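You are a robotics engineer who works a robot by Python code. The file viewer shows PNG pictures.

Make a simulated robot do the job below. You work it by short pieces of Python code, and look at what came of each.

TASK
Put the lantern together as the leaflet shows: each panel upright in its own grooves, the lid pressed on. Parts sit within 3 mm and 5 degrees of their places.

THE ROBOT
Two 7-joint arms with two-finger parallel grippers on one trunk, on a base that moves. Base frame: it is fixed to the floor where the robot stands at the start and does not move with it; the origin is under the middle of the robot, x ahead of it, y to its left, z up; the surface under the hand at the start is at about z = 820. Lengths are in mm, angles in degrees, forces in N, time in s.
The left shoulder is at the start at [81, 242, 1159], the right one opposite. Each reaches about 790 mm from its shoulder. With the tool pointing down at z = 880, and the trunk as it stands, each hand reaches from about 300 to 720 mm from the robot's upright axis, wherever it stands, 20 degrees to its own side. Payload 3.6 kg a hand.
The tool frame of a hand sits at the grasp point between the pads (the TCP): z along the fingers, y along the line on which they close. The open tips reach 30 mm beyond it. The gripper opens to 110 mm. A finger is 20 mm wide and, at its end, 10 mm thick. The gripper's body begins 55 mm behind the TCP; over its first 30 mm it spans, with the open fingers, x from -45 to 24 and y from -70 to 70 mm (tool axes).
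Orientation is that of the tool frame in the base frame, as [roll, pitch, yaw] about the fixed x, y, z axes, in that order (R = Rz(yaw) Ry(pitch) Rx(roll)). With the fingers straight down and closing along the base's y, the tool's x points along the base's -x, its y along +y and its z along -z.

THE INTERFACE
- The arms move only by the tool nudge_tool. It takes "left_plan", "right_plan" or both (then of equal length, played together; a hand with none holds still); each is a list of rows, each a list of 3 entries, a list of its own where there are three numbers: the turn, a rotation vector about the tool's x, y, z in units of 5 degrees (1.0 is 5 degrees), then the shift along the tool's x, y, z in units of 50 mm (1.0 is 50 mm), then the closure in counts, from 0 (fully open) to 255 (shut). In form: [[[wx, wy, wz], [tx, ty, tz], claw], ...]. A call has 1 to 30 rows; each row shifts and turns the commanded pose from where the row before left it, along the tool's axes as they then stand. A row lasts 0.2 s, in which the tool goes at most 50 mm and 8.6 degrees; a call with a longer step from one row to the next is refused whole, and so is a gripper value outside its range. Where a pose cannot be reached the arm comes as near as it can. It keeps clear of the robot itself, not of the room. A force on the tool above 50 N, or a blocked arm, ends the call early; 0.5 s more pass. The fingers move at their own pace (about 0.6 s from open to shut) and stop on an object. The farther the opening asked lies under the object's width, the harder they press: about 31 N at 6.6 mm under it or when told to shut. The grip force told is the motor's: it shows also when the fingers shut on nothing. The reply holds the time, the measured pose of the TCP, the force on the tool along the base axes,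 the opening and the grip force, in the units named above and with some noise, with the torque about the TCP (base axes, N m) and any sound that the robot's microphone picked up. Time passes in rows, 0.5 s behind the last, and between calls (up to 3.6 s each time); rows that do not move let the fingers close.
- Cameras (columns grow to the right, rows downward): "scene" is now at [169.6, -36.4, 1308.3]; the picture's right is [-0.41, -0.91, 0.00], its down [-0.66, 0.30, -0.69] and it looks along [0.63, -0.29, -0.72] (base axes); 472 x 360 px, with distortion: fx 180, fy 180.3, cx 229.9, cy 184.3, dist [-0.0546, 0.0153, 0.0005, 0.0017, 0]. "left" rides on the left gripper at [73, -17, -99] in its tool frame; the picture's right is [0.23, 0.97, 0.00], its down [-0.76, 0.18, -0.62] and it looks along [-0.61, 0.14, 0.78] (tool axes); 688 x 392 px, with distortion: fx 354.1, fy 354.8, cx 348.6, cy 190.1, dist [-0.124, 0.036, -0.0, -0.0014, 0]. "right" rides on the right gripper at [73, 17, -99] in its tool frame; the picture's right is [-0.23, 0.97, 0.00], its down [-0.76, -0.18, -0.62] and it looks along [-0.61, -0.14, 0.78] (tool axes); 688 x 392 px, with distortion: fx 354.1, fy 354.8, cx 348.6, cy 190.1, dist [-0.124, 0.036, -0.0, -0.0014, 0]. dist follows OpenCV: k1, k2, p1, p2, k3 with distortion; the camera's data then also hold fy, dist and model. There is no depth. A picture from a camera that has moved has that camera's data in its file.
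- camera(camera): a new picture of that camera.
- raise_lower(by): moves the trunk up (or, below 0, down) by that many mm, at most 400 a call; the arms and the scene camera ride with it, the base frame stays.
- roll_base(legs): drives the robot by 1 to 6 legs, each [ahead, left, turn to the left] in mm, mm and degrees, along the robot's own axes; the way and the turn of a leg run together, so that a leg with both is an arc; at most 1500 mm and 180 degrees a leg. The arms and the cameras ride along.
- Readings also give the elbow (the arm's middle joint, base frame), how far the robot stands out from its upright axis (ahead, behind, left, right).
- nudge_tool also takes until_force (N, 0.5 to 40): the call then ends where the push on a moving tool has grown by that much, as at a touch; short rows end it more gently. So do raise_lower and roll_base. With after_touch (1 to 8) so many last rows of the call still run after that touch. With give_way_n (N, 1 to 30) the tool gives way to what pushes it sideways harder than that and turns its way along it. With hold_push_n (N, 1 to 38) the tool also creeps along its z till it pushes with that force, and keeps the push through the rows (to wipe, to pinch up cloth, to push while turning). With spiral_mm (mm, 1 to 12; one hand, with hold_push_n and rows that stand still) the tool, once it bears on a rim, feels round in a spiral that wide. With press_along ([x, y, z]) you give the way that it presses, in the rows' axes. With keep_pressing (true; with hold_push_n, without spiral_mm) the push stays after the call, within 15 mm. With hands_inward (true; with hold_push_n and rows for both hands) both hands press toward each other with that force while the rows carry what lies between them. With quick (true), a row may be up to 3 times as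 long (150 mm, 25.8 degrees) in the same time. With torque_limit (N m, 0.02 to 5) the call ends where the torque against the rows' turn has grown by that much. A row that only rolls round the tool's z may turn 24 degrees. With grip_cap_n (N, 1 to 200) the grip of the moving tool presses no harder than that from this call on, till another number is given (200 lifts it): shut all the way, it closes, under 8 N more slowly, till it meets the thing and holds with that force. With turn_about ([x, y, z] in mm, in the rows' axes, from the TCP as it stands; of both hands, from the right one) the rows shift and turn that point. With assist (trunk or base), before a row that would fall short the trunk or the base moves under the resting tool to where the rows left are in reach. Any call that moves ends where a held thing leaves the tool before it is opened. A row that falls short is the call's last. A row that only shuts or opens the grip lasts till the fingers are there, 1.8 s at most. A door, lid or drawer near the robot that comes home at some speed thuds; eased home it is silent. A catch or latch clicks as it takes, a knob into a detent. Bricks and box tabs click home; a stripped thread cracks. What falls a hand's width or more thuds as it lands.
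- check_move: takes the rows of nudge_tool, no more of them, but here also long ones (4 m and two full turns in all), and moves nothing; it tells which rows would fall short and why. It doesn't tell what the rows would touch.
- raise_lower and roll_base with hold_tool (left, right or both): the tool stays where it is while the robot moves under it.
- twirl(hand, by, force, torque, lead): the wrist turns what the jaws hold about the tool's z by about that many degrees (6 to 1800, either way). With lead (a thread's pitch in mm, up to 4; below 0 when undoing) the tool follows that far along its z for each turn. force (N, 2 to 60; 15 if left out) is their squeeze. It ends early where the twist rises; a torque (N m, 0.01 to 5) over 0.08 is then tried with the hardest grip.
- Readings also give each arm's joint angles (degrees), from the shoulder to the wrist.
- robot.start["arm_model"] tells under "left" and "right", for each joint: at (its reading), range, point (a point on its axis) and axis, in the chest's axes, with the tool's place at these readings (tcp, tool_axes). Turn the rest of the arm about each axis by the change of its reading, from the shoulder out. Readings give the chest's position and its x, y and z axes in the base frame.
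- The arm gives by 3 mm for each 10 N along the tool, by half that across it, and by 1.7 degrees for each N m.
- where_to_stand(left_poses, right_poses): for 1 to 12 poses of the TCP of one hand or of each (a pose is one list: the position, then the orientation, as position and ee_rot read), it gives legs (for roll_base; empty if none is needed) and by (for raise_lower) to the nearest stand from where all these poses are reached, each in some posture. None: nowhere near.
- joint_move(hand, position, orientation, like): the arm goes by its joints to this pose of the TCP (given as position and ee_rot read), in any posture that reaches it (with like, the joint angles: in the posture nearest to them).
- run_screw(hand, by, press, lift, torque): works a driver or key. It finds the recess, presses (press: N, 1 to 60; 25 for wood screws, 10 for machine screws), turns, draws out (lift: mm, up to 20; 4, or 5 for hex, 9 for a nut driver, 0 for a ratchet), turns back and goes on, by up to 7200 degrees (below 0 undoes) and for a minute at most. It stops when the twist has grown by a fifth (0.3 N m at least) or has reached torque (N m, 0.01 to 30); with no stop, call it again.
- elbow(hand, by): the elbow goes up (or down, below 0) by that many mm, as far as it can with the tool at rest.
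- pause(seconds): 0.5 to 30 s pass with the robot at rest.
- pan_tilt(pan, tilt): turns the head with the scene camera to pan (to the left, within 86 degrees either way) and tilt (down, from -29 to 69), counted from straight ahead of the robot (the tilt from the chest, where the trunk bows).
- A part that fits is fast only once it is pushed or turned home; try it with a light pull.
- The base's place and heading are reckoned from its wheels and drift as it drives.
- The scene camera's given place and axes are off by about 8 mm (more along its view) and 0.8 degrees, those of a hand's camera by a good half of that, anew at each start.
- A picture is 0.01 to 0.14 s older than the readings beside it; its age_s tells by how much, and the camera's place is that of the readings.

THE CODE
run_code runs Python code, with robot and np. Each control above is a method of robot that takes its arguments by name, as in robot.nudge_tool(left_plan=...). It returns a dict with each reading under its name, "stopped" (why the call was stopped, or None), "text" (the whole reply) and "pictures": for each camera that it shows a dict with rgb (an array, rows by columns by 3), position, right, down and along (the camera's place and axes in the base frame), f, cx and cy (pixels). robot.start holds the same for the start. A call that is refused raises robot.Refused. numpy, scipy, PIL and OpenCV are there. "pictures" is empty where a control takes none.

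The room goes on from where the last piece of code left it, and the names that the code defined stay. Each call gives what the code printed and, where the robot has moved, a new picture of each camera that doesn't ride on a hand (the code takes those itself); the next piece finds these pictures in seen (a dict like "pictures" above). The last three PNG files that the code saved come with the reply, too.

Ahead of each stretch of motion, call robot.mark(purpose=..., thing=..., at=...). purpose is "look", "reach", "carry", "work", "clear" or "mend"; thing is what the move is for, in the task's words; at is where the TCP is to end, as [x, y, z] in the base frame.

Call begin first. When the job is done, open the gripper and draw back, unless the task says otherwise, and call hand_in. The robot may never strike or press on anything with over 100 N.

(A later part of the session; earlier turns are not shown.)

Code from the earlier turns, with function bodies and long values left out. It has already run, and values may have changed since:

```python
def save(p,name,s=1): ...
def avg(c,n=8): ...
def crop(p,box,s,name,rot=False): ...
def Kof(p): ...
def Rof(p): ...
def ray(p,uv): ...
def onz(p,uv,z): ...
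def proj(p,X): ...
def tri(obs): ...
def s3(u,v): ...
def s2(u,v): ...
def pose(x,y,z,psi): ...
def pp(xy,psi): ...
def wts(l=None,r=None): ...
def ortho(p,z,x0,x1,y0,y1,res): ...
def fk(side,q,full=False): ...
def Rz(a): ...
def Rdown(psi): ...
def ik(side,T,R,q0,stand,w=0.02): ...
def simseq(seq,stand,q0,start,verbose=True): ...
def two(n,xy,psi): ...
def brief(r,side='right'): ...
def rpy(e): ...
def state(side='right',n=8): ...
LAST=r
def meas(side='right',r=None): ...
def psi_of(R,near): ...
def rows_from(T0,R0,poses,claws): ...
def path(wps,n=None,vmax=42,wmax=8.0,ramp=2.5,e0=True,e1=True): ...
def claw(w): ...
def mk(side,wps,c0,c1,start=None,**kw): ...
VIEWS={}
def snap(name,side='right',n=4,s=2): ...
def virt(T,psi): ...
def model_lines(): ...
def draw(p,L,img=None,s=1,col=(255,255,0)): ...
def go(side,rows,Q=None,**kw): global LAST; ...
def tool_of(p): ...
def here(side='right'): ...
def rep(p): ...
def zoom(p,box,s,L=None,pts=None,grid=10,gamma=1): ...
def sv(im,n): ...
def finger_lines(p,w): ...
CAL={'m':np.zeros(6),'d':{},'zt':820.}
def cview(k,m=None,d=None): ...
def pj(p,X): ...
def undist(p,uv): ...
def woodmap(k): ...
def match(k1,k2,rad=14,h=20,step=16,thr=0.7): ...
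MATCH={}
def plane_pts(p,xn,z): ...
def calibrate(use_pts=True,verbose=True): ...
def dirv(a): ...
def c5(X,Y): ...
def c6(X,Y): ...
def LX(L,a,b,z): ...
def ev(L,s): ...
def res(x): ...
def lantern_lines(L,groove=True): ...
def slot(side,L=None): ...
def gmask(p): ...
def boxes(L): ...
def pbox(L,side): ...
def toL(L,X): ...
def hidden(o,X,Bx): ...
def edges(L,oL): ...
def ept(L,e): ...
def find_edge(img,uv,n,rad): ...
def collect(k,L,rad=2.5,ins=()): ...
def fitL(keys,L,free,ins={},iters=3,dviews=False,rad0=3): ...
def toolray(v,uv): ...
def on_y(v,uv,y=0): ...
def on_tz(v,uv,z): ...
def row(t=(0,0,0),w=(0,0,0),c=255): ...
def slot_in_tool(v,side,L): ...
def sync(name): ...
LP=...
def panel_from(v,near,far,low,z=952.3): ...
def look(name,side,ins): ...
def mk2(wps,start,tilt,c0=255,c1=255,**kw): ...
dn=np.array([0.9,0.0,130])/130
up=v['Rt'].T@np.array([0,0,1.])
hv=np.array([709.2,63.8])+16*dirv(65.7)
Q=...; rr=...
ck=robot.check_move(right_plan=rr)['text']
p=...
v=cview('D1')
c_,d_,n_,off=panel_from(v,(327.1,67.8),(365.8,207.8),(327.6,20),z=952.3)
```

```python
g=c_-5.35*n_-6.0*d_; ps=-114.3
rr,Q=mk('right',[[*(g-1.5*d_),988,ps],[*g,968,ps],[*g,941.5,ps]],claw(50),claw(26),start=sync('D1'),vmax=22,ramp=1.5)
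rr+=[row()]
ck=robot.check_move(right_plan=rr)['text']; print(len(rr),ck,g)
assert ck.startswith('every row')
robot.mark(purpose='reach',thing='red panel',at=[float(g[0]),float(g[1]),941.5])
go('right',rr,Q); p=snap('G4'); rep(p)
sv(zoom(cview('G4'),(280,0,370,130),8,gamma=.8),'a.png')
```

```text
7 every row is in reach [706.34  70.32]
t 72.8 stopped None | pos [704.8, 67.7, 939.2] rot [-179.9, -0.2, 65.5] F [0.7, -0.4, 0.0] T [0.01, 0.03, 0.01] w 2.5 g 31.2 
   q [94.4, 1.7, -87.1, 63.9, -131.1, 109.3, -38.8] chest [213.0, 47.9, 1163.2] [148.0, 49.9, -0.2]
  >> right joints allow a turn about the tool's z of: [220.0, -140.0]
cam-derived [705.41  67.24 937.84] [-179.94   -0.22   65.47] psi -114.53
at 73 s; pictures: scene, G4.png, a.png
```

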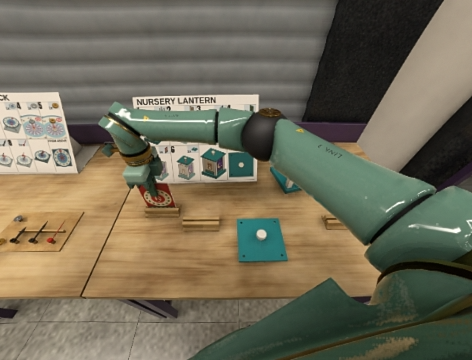

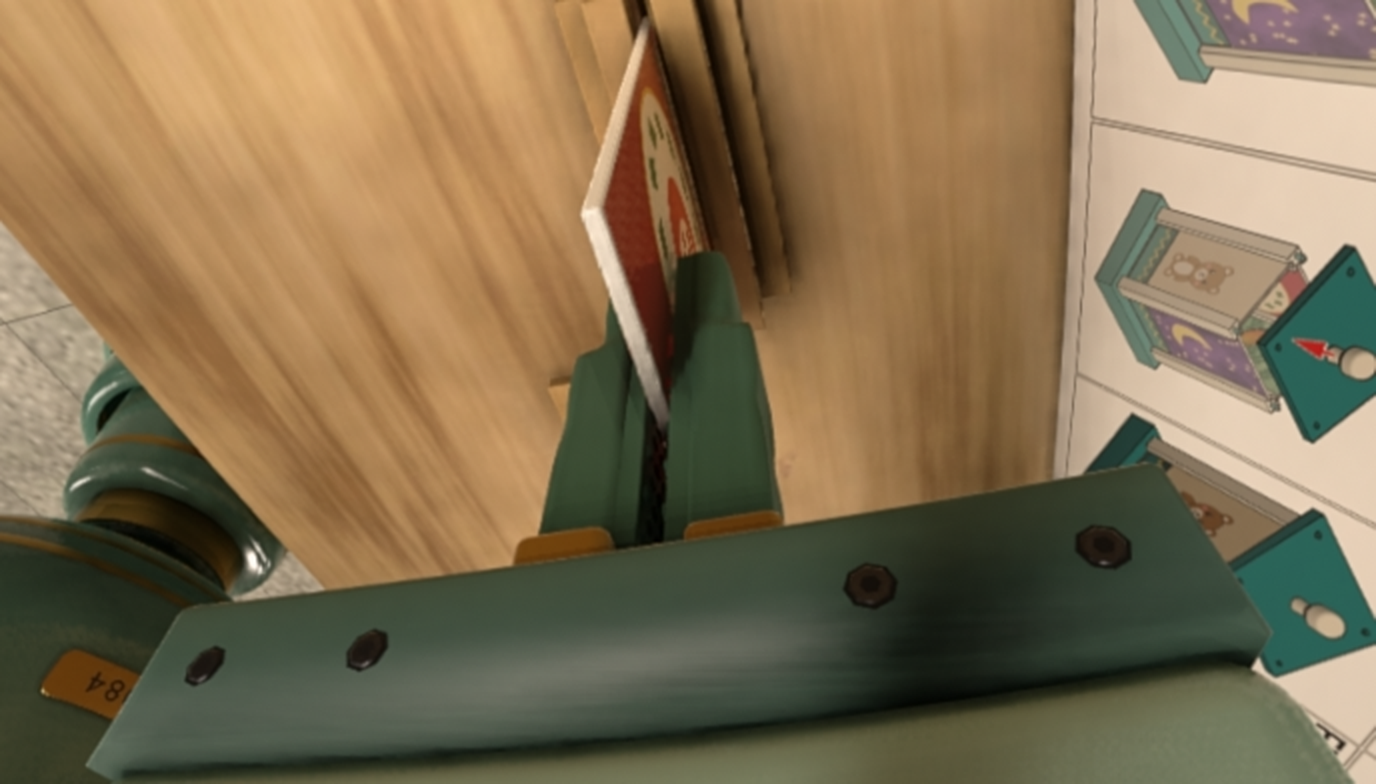

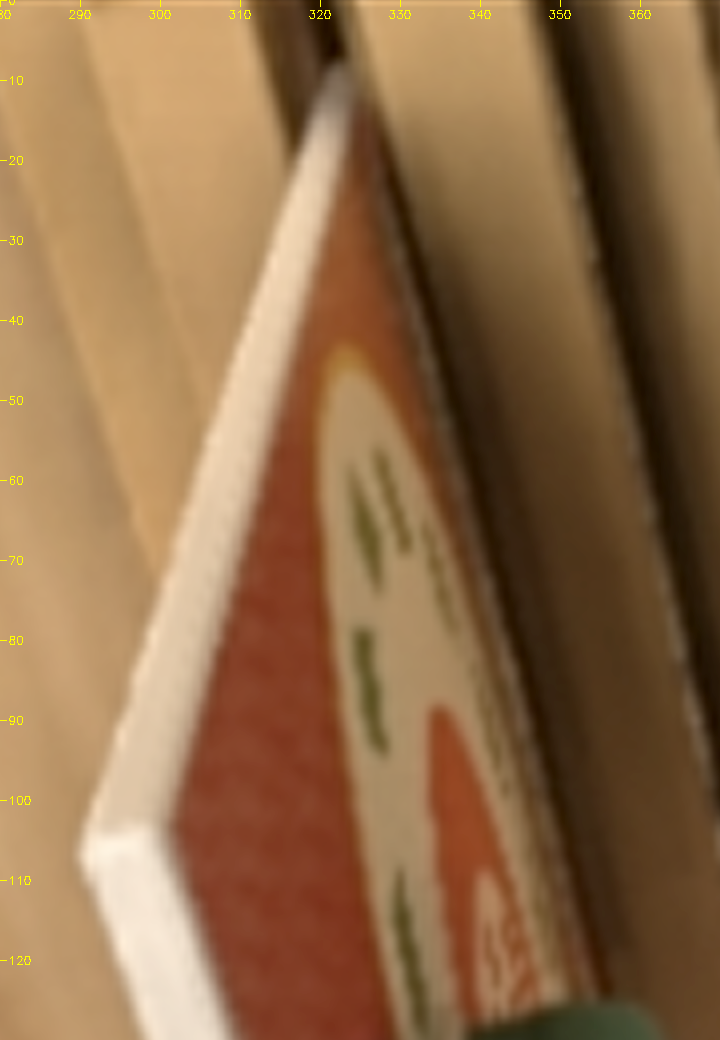

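```python
v=cview('G4'); nt=on_tz(v,(295.6,104.8),-14); nb=on_tz(v,(322.3,7.8),115.8); print(nt,nb,np.degrees((nb[0]-nt[0])/130))
LP.update(cx=649.5,cy=-415.9,yaw=-8.78)
tilt=-(np.degrees((nb[0]-nt[0])/130)-0.22); tilt=float(np.clip(tilt,-0.3,0.35)); print('tilt',tilt)
ps=LP['yaw']-180
tg=slot('left')[:2]+(45.35-nb[0]-np.radians(tilt)*116)*dirv(ps+180)
s0=v['Tt']
wps=[[*s0[:2],972,-114.5],[688,20,1048,-124],[660,-140,1112,-152],[660,-300,1117,-180],[*tg,1113,ps],[*tg,1096,ps]]
rr,Q=mk2(wps,sync('G4'),tilt,vmax=40,ramp=3)
ck=robot.check_move(right_plan=rr)['text']; print(Q,len(rr),ck)
assert ck.startswith('every row')
robot.mark(purpose='carry',thing='red panel',at=[float(tg[0]),float(tg[1]),1096])
go('right',rr,Q)
v,L2,E=look('H11','left',['front','right','back'])
print('down in tool',v['Rt'].T@[0,0,-130])
```

```text
[ 42.22  -0.29 -14.  ] [ 42.18  -0.97 115.8 ] -0.015266788847216694
tilt 0.2352667888472167
[[ 705.41   67.24  944.38 -114.52]
 [ 705.41   67.24  964.02 -114.5 ]
 [ 703.03   61.62  995.77 -115.66]
 [ 694.77   40.61 1027.73 -119.93]
 [ 686.     12.66 1053.76 -125.39]
 [ 677.65  -19.68 1074.35 -131.23]
 [ 669.91  -54.43 1090.87 -137.26]
 [ 663.68  -91.08 1103.43 -143.55]
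 [ 660.2  -129.39 1111.07 -150.15]
 [ 660.   -168.57 1113.56 -157.12]
 [ 660.   -207.8  1115.25 -164.34]
 [ 660.   -247.05 1116.4  -171.4 ]
 [ 660.   -286.31 1116.96 -177.92]
 [ 659.95 -325.58 1116.68 -183.51]
 [ 659.82 -358.26 1115.07 -187.69]
 [ 659.77 -367.   1102.55 -188.78]
 [ 659.77 -367.   1096.   -188.78]] 17 every row is in reach
t 76.5 stopped None | pos [661.7, -368.8, 1097.4] rot [179.7, -0.4, -8.5] F [0.4, 1.0, 0.1] T [-0.01, 0.01, 0.03] w 2.5 g 31.1 
   q [114.6, 62.2, -87.2, 86.0, -134.6, 134.7, -17.1] chest [213.6, 48.0, 1162.1] [148.0, 49.9, -0.2]
  >> right joints allow a turn about the tool's z of: [200.0, -160.0]
cam-derived [ 659.9  -367.77 1096.89] [179.74  -0.26  -8.55] psi -188.55
['H11'] {'H11': 16} {'cx': (648.2, 0.34), 'cy': (-414.77, 0.12), 'yaw': (-8.79, 0.15)} med res px 0.15
slot ends in tool
 [[ 40.87  -2.06 124.87]
 [-50.73  -2.45 124.46]]
down in tool [ -0.59  -0.59 130.  ]
at 77 s; pictures: scene, H11.png, a.png, b.png
```

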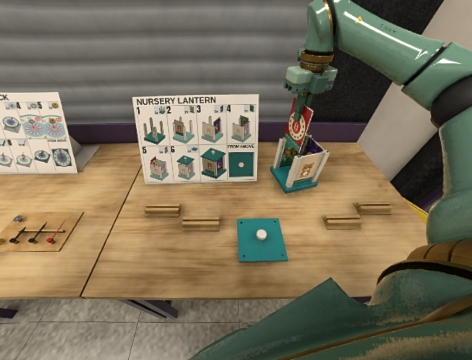

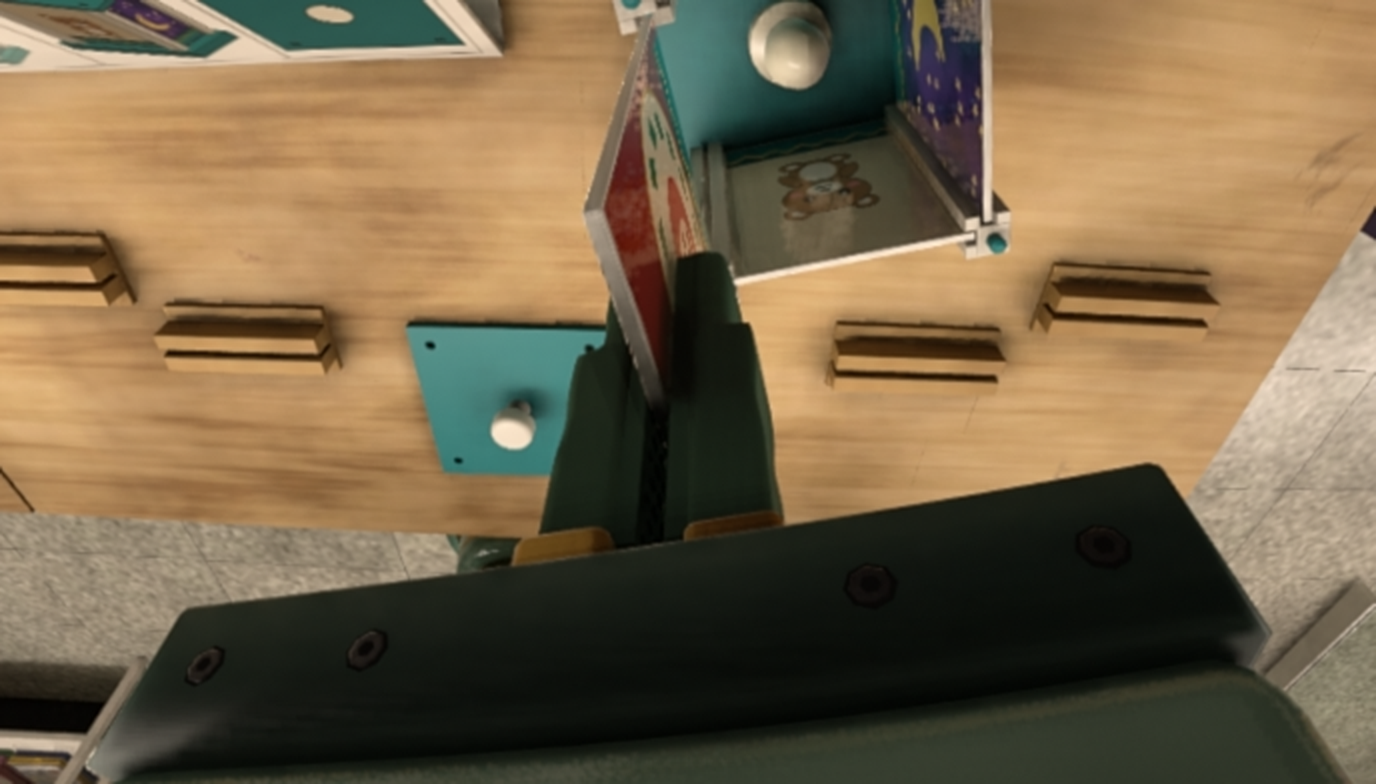

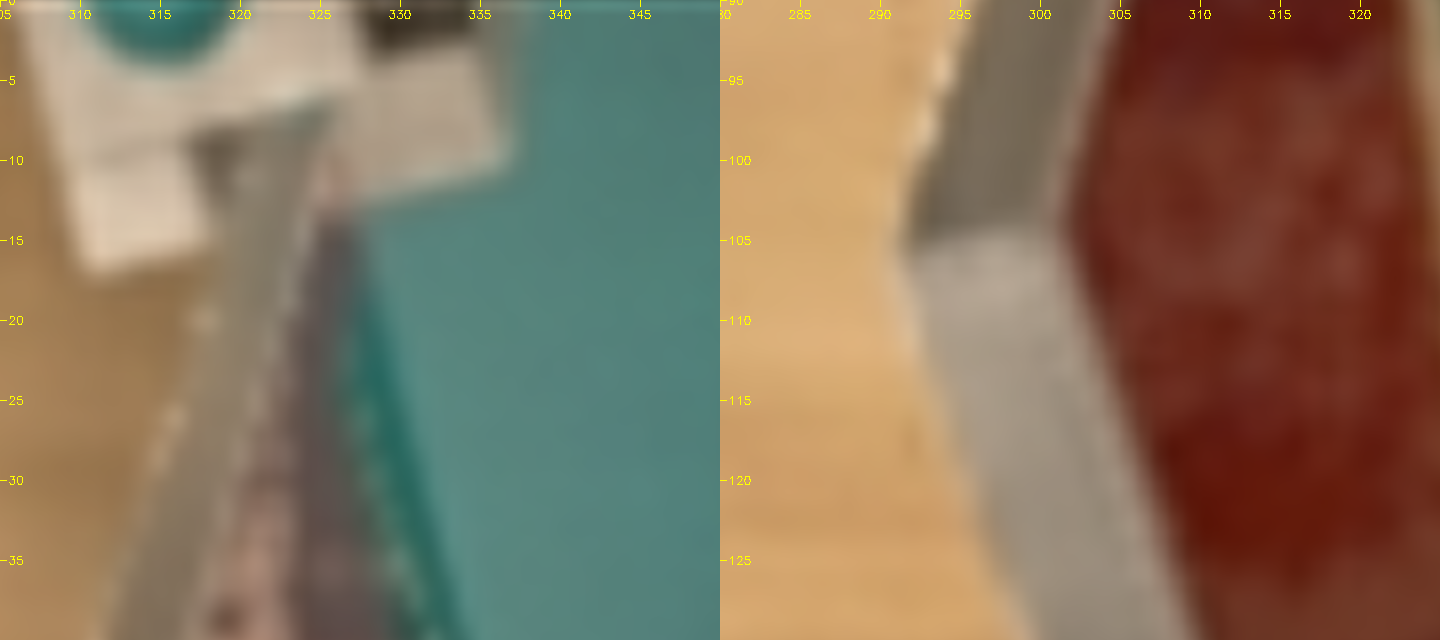

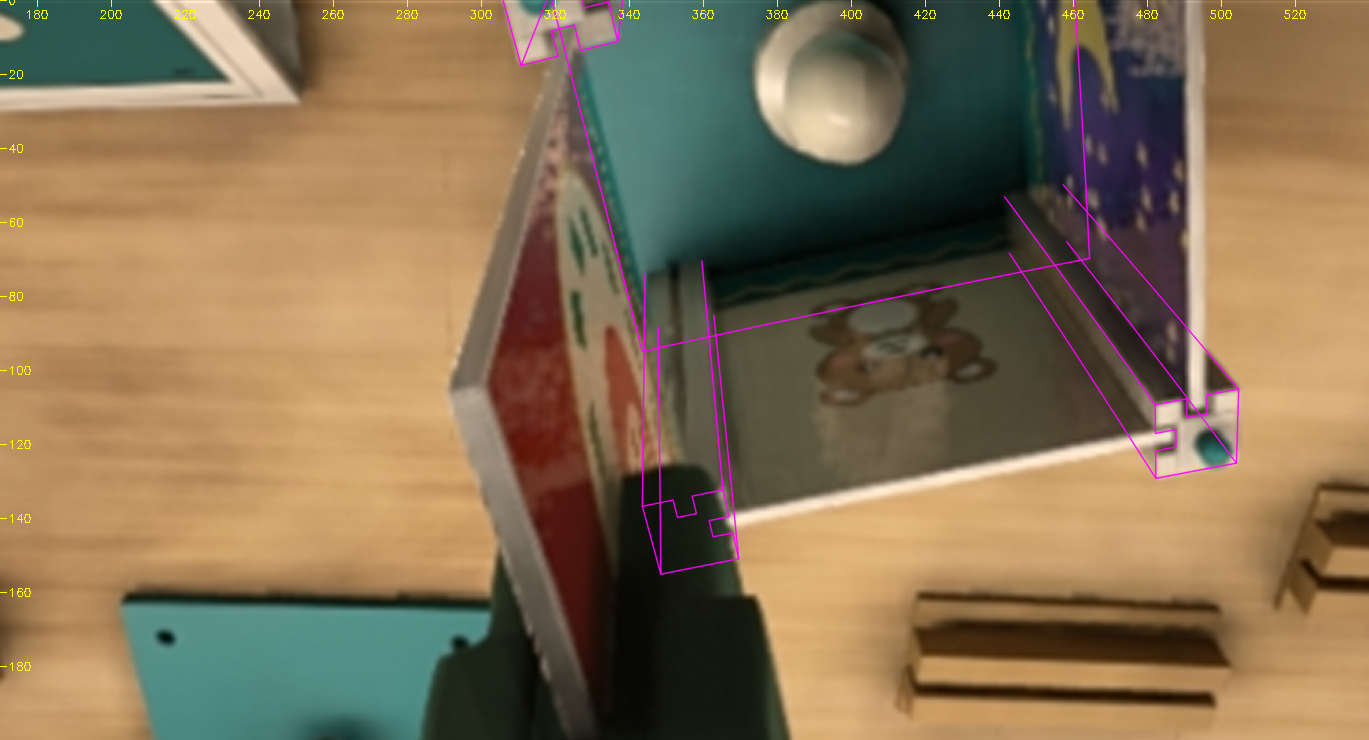

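```python
print('groove end',on_tz(v,(321,7.7),124.9))
robot.mark(purpose='carry',thing='red panel',at=[658.5,-366.3,1090.5])
go('right',[row((-1.9,-1.05,1.5),(0.2,0,0.22)),row((0,0,2.5)),row((0,0,2.5))],until_force=3)
v,L2,E=look('H12','left',['front','right','back'])
print('down in tool',v['Rt'].T@[0,0,-130])
```

```text
groove end [ 40.93  -2.67 124.9 ]
t 77.5 stopped None | pos [661.4, -366.1, 1090.9] rot [-179.7, -0.6, -8.5] F [0.5, -0.4, -0.9] T [-0.04, 0.0, 0.02] w 2.5 g 30.7 
   q [113.1, 62.5, -86.1, 86.8, -133.8, 133.3, -15.6] chest [213.4, 47.9, 1162.1] [148.0, 49.9, -0.2]
  >> right joints allow a turn about the tool's z of: [200.0, -160.0]
cam-derived [ 660.55 -365.05 1090.58] [-179.68   -0.41   -8.43] psi -188.43
['H12'] {'H12': 17} {'cx': (648.87, 0.21), 'cy': (-414.7, 0.12), 'yaw': (-8.61, 0.13)} med res px 0.13
slot ends in tool
 [[ 40.83   1.74 118.67]
 [-50.77   1.45 118.01]]
down in tool [ -0.93   0.73 129.99]
at 77 s; pictures: scene, H12.png, a.png, b.png
```

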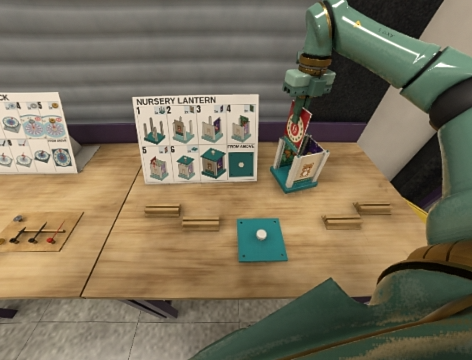

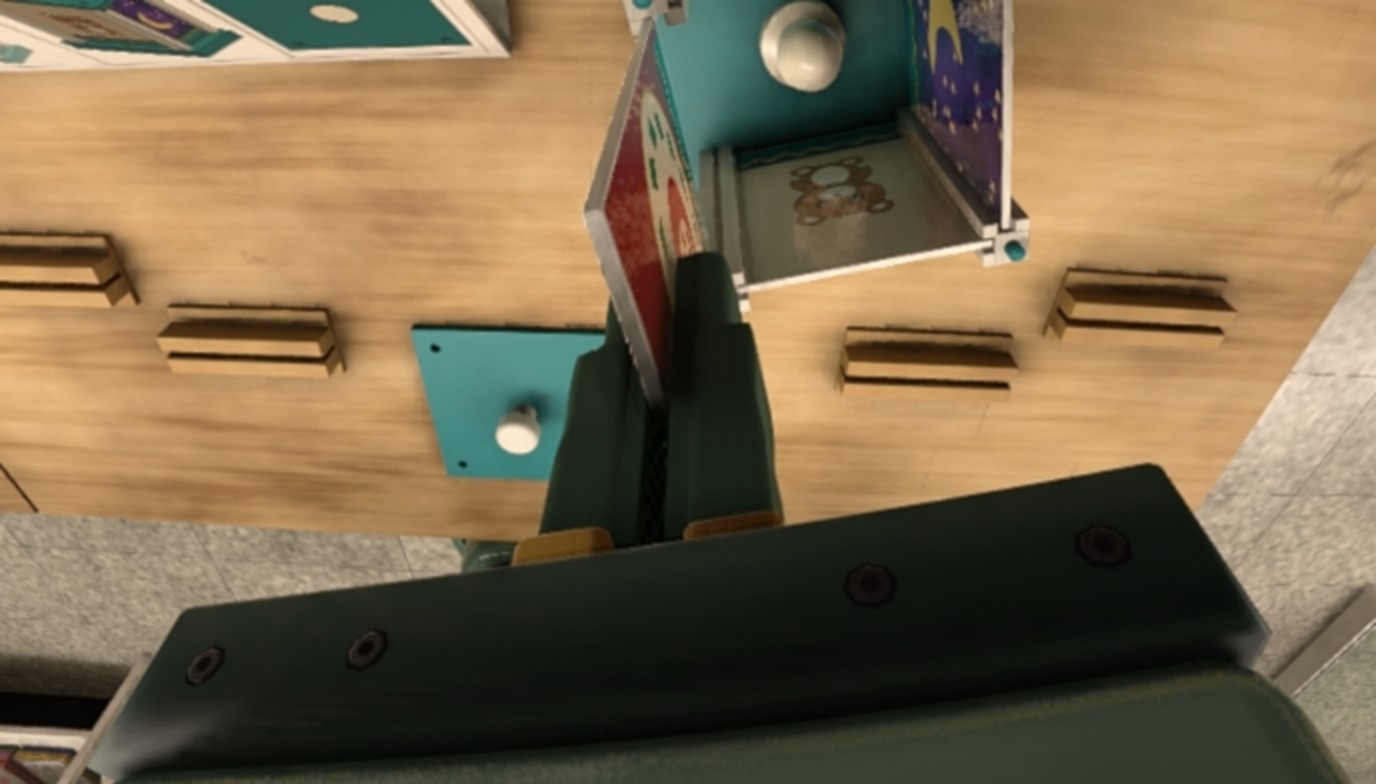

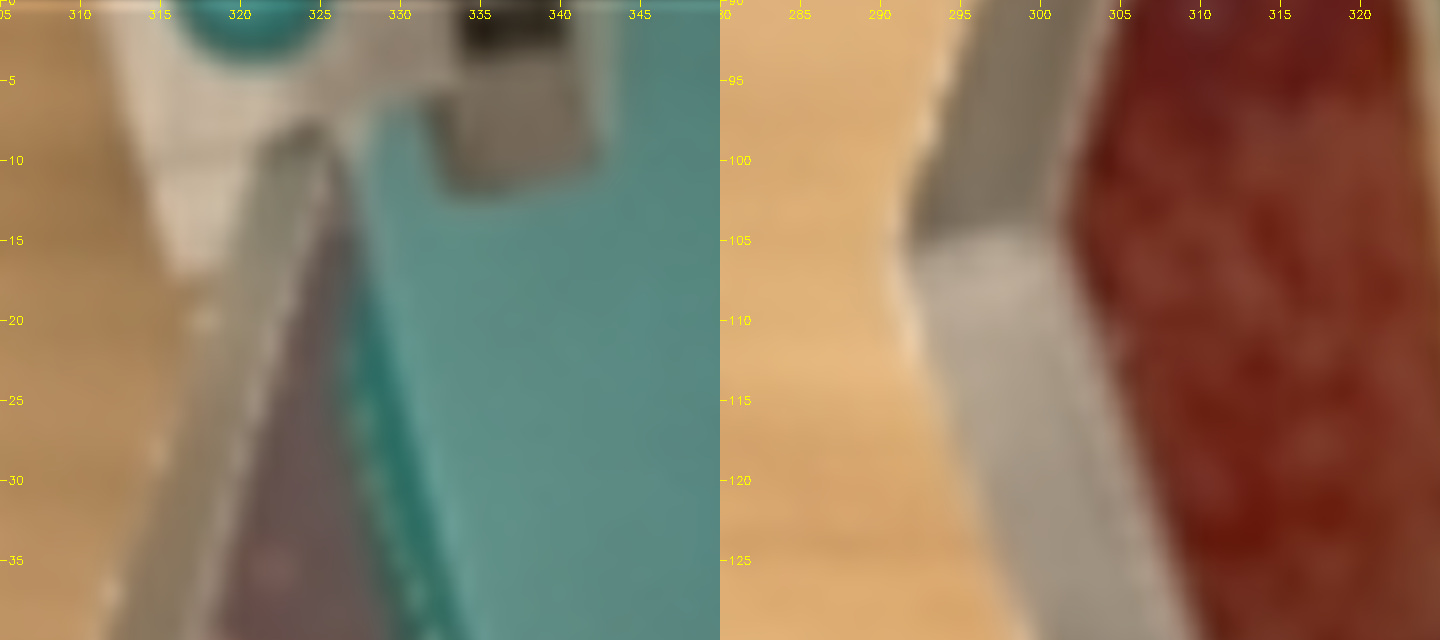

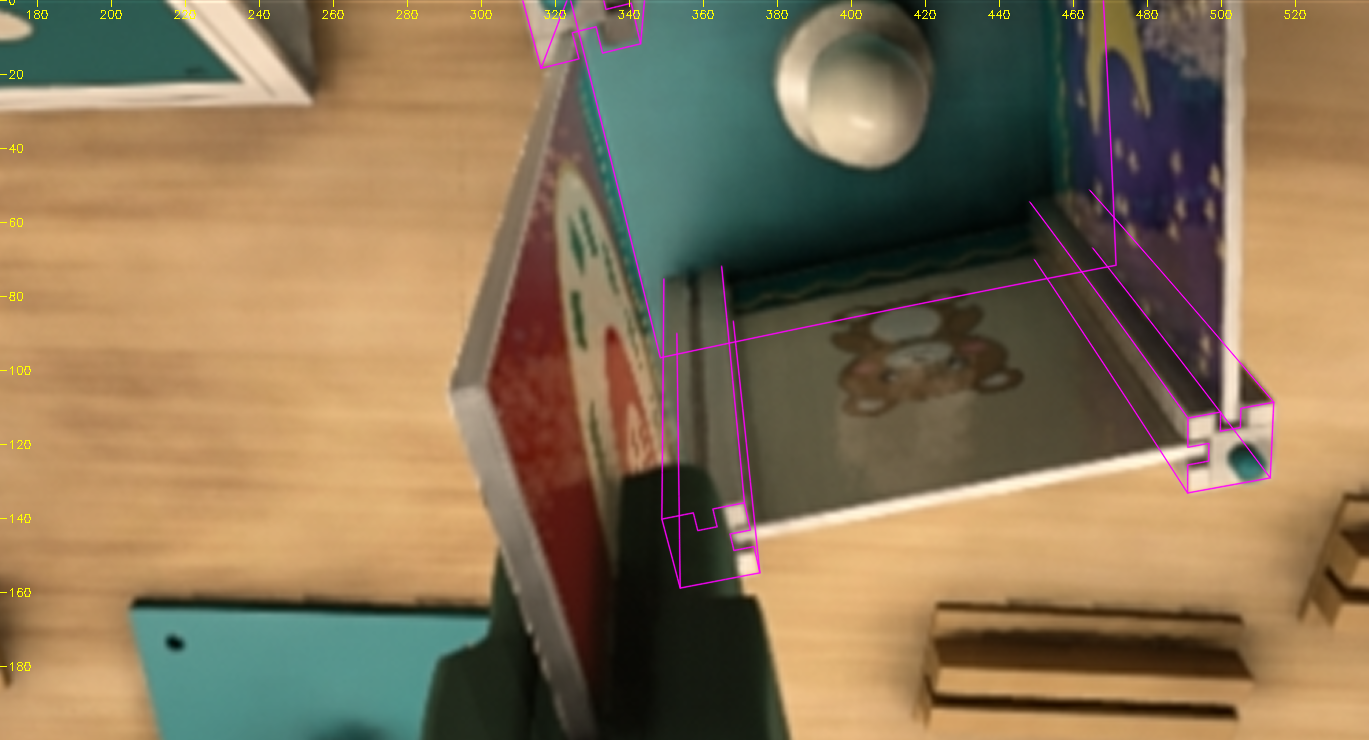

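```python
print('groove end',on_tz(v,(329.5,6.5),118.6),'corner',on_tz(v,(323.1,8.0),115.8),'post face',on_tz(v,(337.5,11.9),118.6))
def dq_for(t,w=(0,0,0)):
    q=np.array(LAST['right_joint angles']); T,R,pts,axs=fk('right',q,True)
    J=np.vstack([np.cross(axs,T-pts).T*np.pi/180,axs.T]); return np.linalg.pinv(J)@np.r_[R@np.array(t,float),R@np.array(w,float)],J,R
print('down 1',dq_for((0,0,1))[0]); print('x 1',dq_for((1,0,0))[0]); print('y 1',dq_for((0,1,0))[0]); print('rx .1',dq_for((0,0,0),(.1,0,0))[0]);print('rz .1',dq_for((0,0,0),(0,0,.1))[0])
print('last corr',dq_for((-1.9,-1.05,6.5),(.2,0,.22))[0])
print('new',dq_for((-1.4,2.0,1.2))[0])
_,J,R=dq_for((0,0,1)); 
tip=np.array([0,0,116.]); Jt=R.T@J[:3]+np.cross((R.T@J[3:]).T*np.pi/180,tip).T; print('mm at the lower edge per degree of joint\n',Jt,'\n',R.T@J[3:])
```

```text
groove end [ 41.44   2.92 118.6 ] corner [ 41.97  -0.56 115.8 ] post face [ 37.52   6.63 118.6 ]
down 1 [-0.17  0.05  0.07  0.08  0.05 -0.17  0.13]
x 1 [-0.   -0.16 -0.03 -0.29 -0.02 -0.04 -0.11]
y 1 [ 0.04  0.09 -0.05 -0.07 -0.02  0.   -0.16]
rx .1 [-0.04  0.03  0.06 -0.02  0.08 -0.05  0.  ]
rz .1 [-0.01 -0.    0.01 -0.   -0.01  0.01  0.09]
last corr [-1.28  0.57  0.71  1.09  0.5  -1.07  1.45]
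new [-0.13  0.45  0.03  0.36  0.04 -0.14 -0.01]
mm at the lower edge per degree of joint
 [[ 3.24 -1.92  2.85 -1.9  -2.85 -4.45 -0.  ]
 [-0.51  6.93 -2.7  -3.06 -4.29 -1.24  0.  ]
 [-7.47  0.62 -5.28  0.32  0.   -0.   -0.  ]] 
 [[ 0.14  0.22  0.57 -0.27  0.8   0.23 -0.  ]
 [ 0.99 -0.03  0.81  0.07 -0.53 -0.83 -0.  ]
 [-0.    0.98 -0.11 -0.96 -0.26  0.5   1.  ]]
at 77 s; pictures: none, as the robot has not moved
```

```python
robot.mark(purpose='carry',thing='red panel',at=[659.2,-366.8,1089.4])
go('right',[row((-1.1,1.9,1.2))],until_force=3)
v,L2,E=look('H13','left',['front','right','back'])
print('down in tool',v['Rt'].T@[0,0,-130])
```

```text
t 77.9 stopped None | pos [659.9, -366.4, 1090.7] rot [-179.7, -0.6, -8.5] F [0.1, -0.3, -0.5] T [-0.01, -0.02, 0.03] w 2.5 g 31.0 
   q [113.0, 62.7, -86.1, 87.0, -133.8, 133.2, -15.5] chest [213.4, 48.0, 1162.1] [148.0, 49.9, -0.2]
  >> right joints allow a turn about the tool's z of: [200.0, -160.0]
cam-derived [ 660.18 -366.82 1089.69] [-179.69   -0.47   -8.49] psi -188.49
['H13'] {'H13': 20} {'cx': (649.44, 0.24), 'cy': (-415.93, 0.13), 'yaw': (-8.82, 0.14)} med res px 0.21
slot ends in tool
 [[ 41.74   1.14 117.84]
 [-49.86   0.62 117.08]]
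down in tool [ -1.08   0.7  129.99]
at 78 s; pictures: scene, H13.png, a.png, b.png
```

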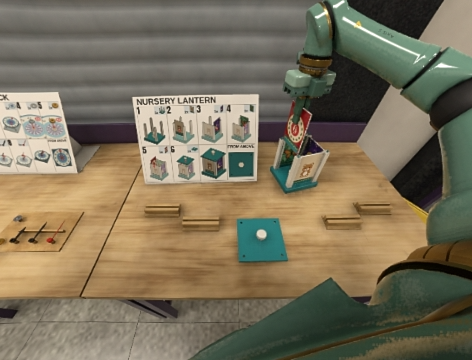

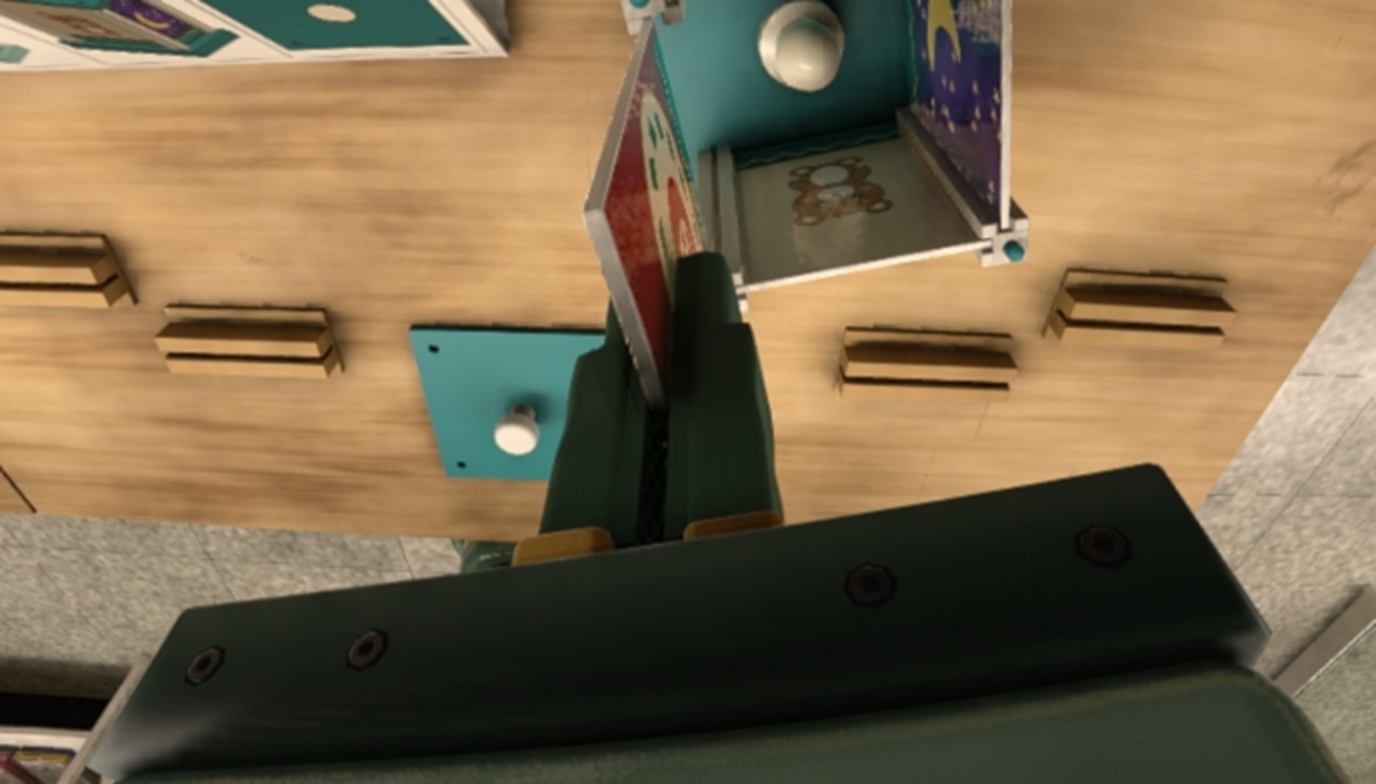

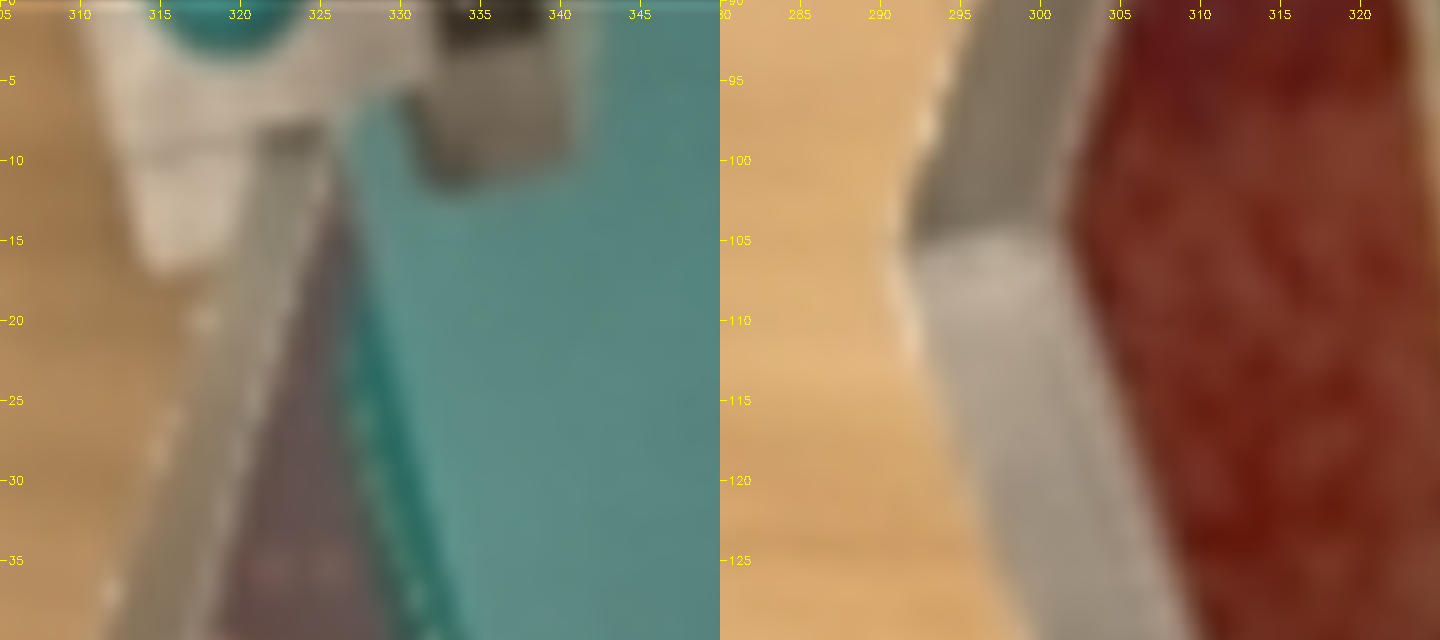

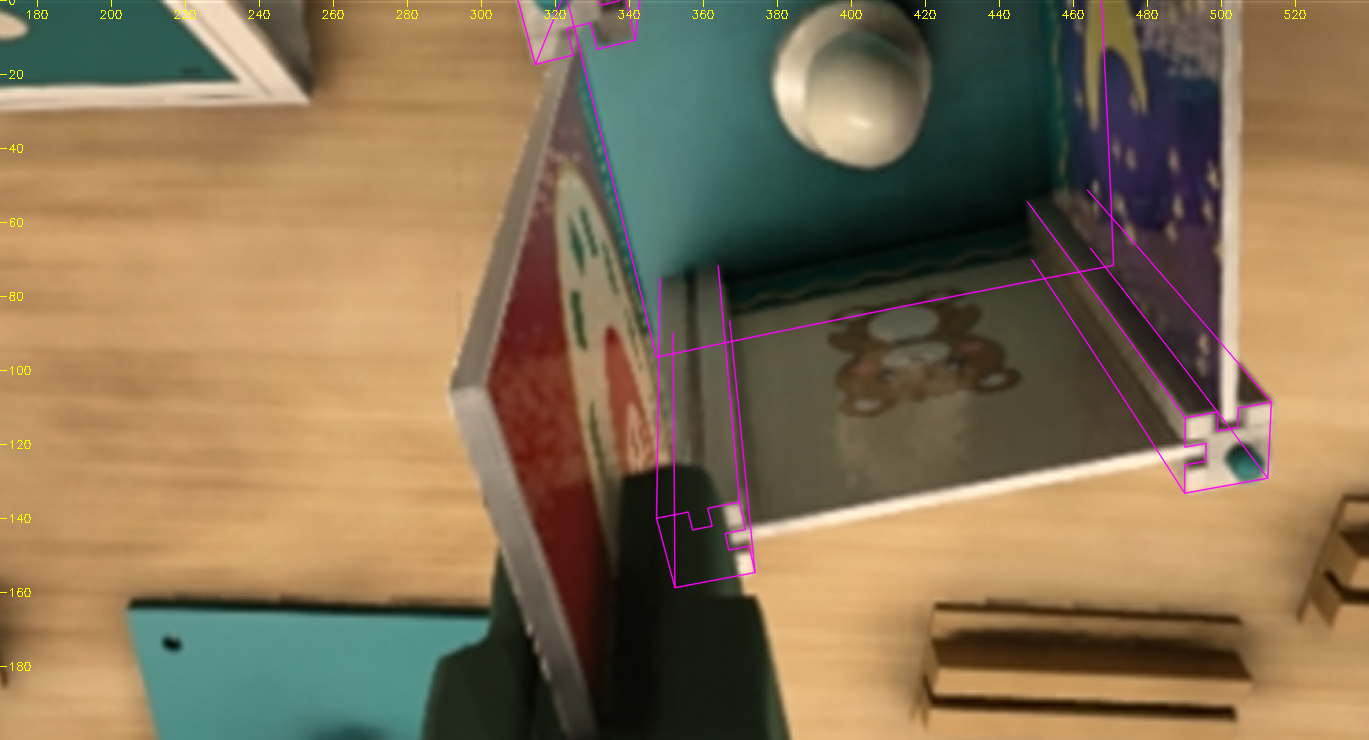

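```python
LAST=robot.pause(seconds=0.5); brief(LAST)
v,L2,E=look('H14','left',['front','right','back'])
print('down in tool',v['Rt'].T@[0,0,-130])
```

```text
t 78.4 stopped None | pos [659.9, -366.4, 1090.8] rot [-179.7, -0.6, -8.5] F [-0.7, 0.1, -0.4] T [0.0, -0.02, -0.02] w 2.5 g 31.0 
   q [113.0, 62.7, -86.1, 87.0, -133.8, 133.2, -15.5] chest [213.4, 48.0, 1162.1] [148.0, 49.9, -0.2]
cam-derived [ 660.16 -366.78 1089.72] [-179.69   -0.46   -8.51] psi -188.51
['H14'] {'H14': 20} {'cx': (649.46, 0.23), 'cy': (-415.87, 0.15), 'yaw': (-8.83, 0.16)} med res px 0.25
slot ends in tool
 [[ 41.82   1.13 117.85]
 [-49.77   0.61 117.13]]
down in tool [ -1.03   0.71 129.99]
at 78 s; pictures: scene, H14.png, a.png, b.png
```

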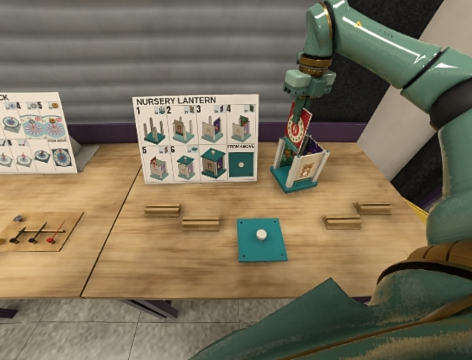

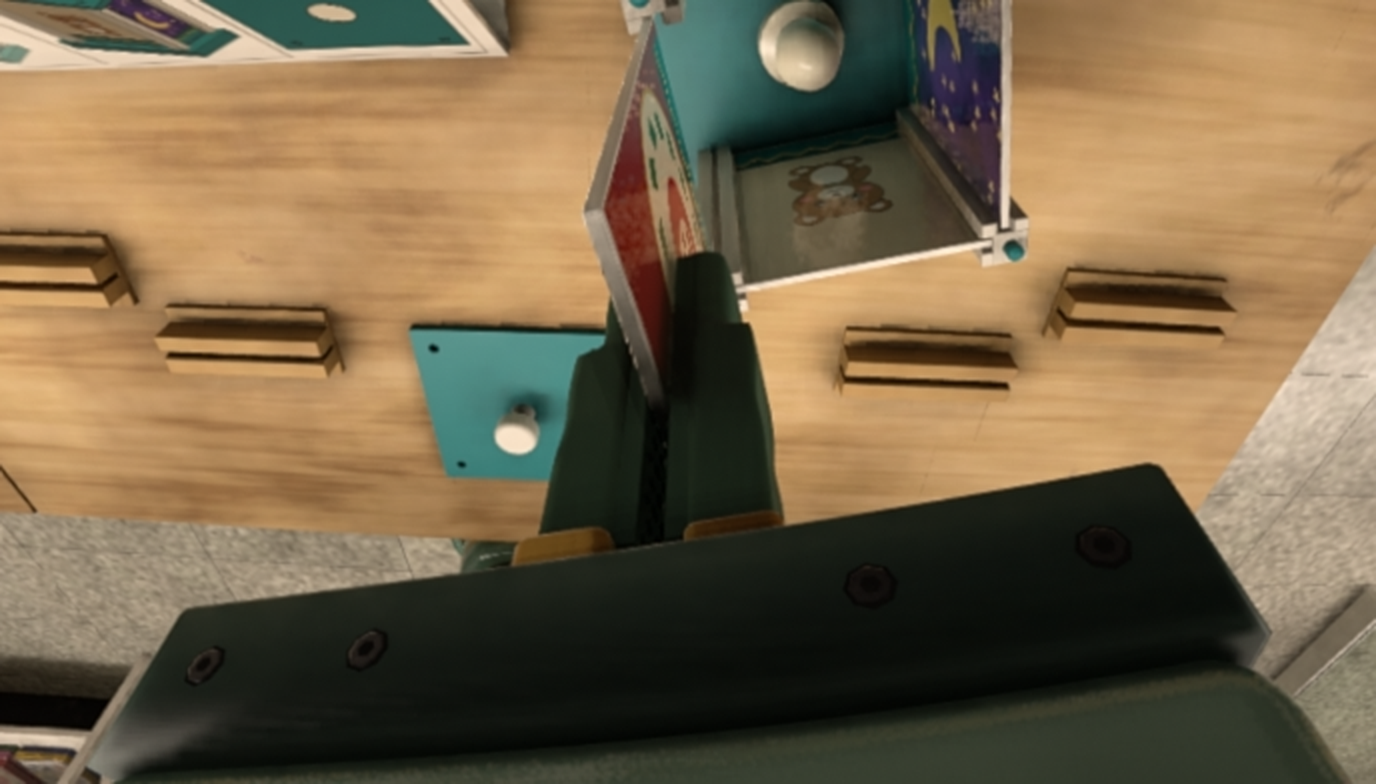

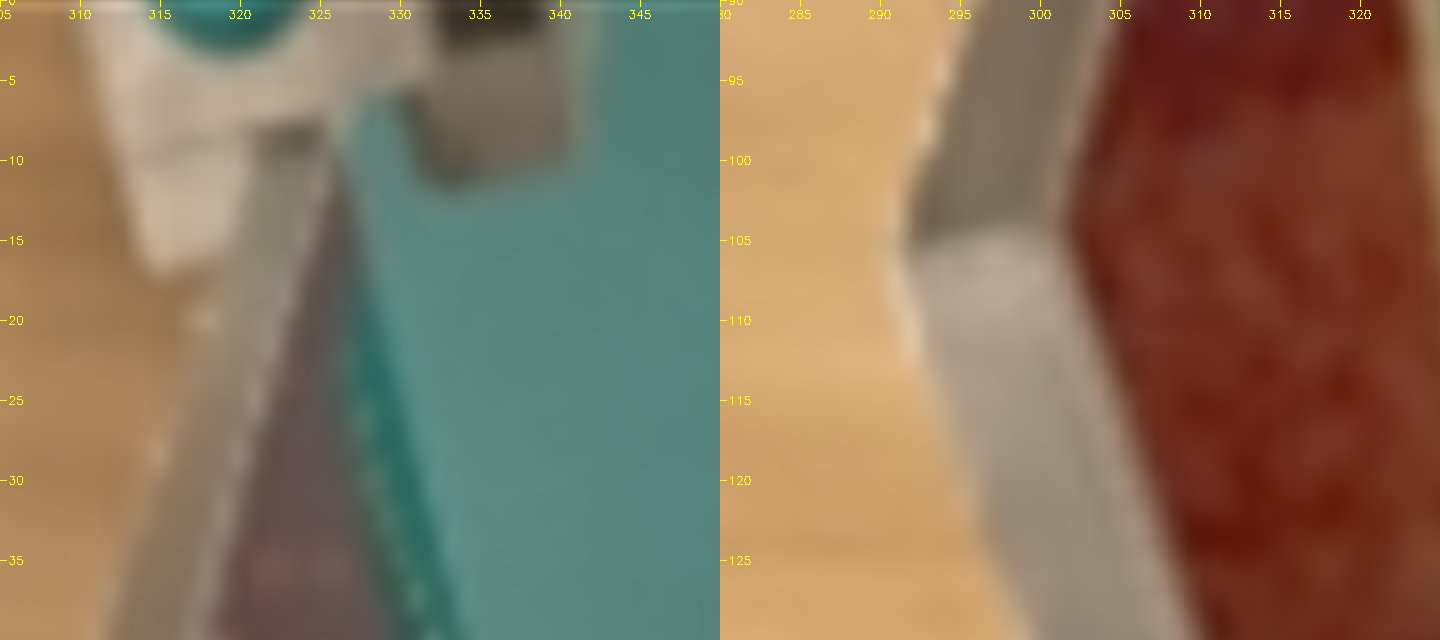

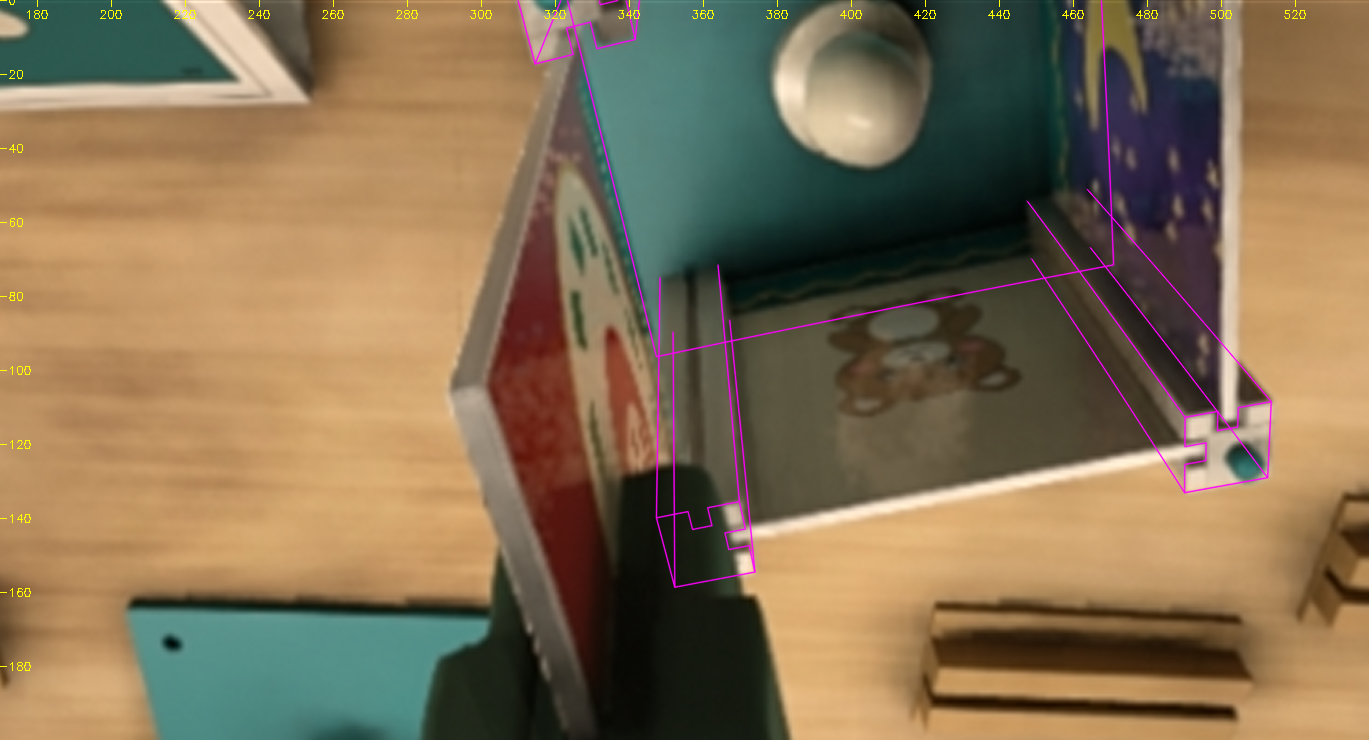

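```python
d0=np.array([-1.0,0.7,130])/130; d1=np.array([-0.45,0,130])/130
robot.mark(purpose='carry',thing='red panel',at=[659.3,-367,957])
rr=[row((-0.65,1.1,0.3)),row(d0*1.2),row(d0*2.5),row(d0*4),row(d0*10+[0.25,-0.3,0],(-0.15,-0.12,0)),row(d1*10+[0.25,-0.3,0],(-0.15,-0.12,0))]+[row(d1*10)]*11
go('right',rr,until_force=4.5)
p=snap('H15'); rep(p)
```

```text
t 84.0 stopped stopped in row 15 (right hand): the force on the tool changed by as much as was asked; the commanded pose now lies on the row's line, as far along as the tool got | pos [660.2, -366.9, 984.5] rot [-179.9, -0.4, -8.6] F [3.1, 2.0, -1.2] T [0.01, -0.11, -0.03] w 2.5 g 30.7 
   q [96.3, 65.7, -82.2, 91.7, -129.9, 115.6, -4.2] chest [213.9, 48.2, 1162.1] [148.0, 49.9, -0.2]
  >> right joints allow a turn about the tool's z of: [190.0, -170.0]
  >> stopped in row 15 (right hand): the force on the tool changed by as much as was asked; the commanded pose now lies on the row's line, as far along as the tool got
cam-derived [ 658.96 -367.42  983.8 ] [-179.91   -0.26   -8.51] psi -188.51
at 84 s; pictures: scene, H15.png
```

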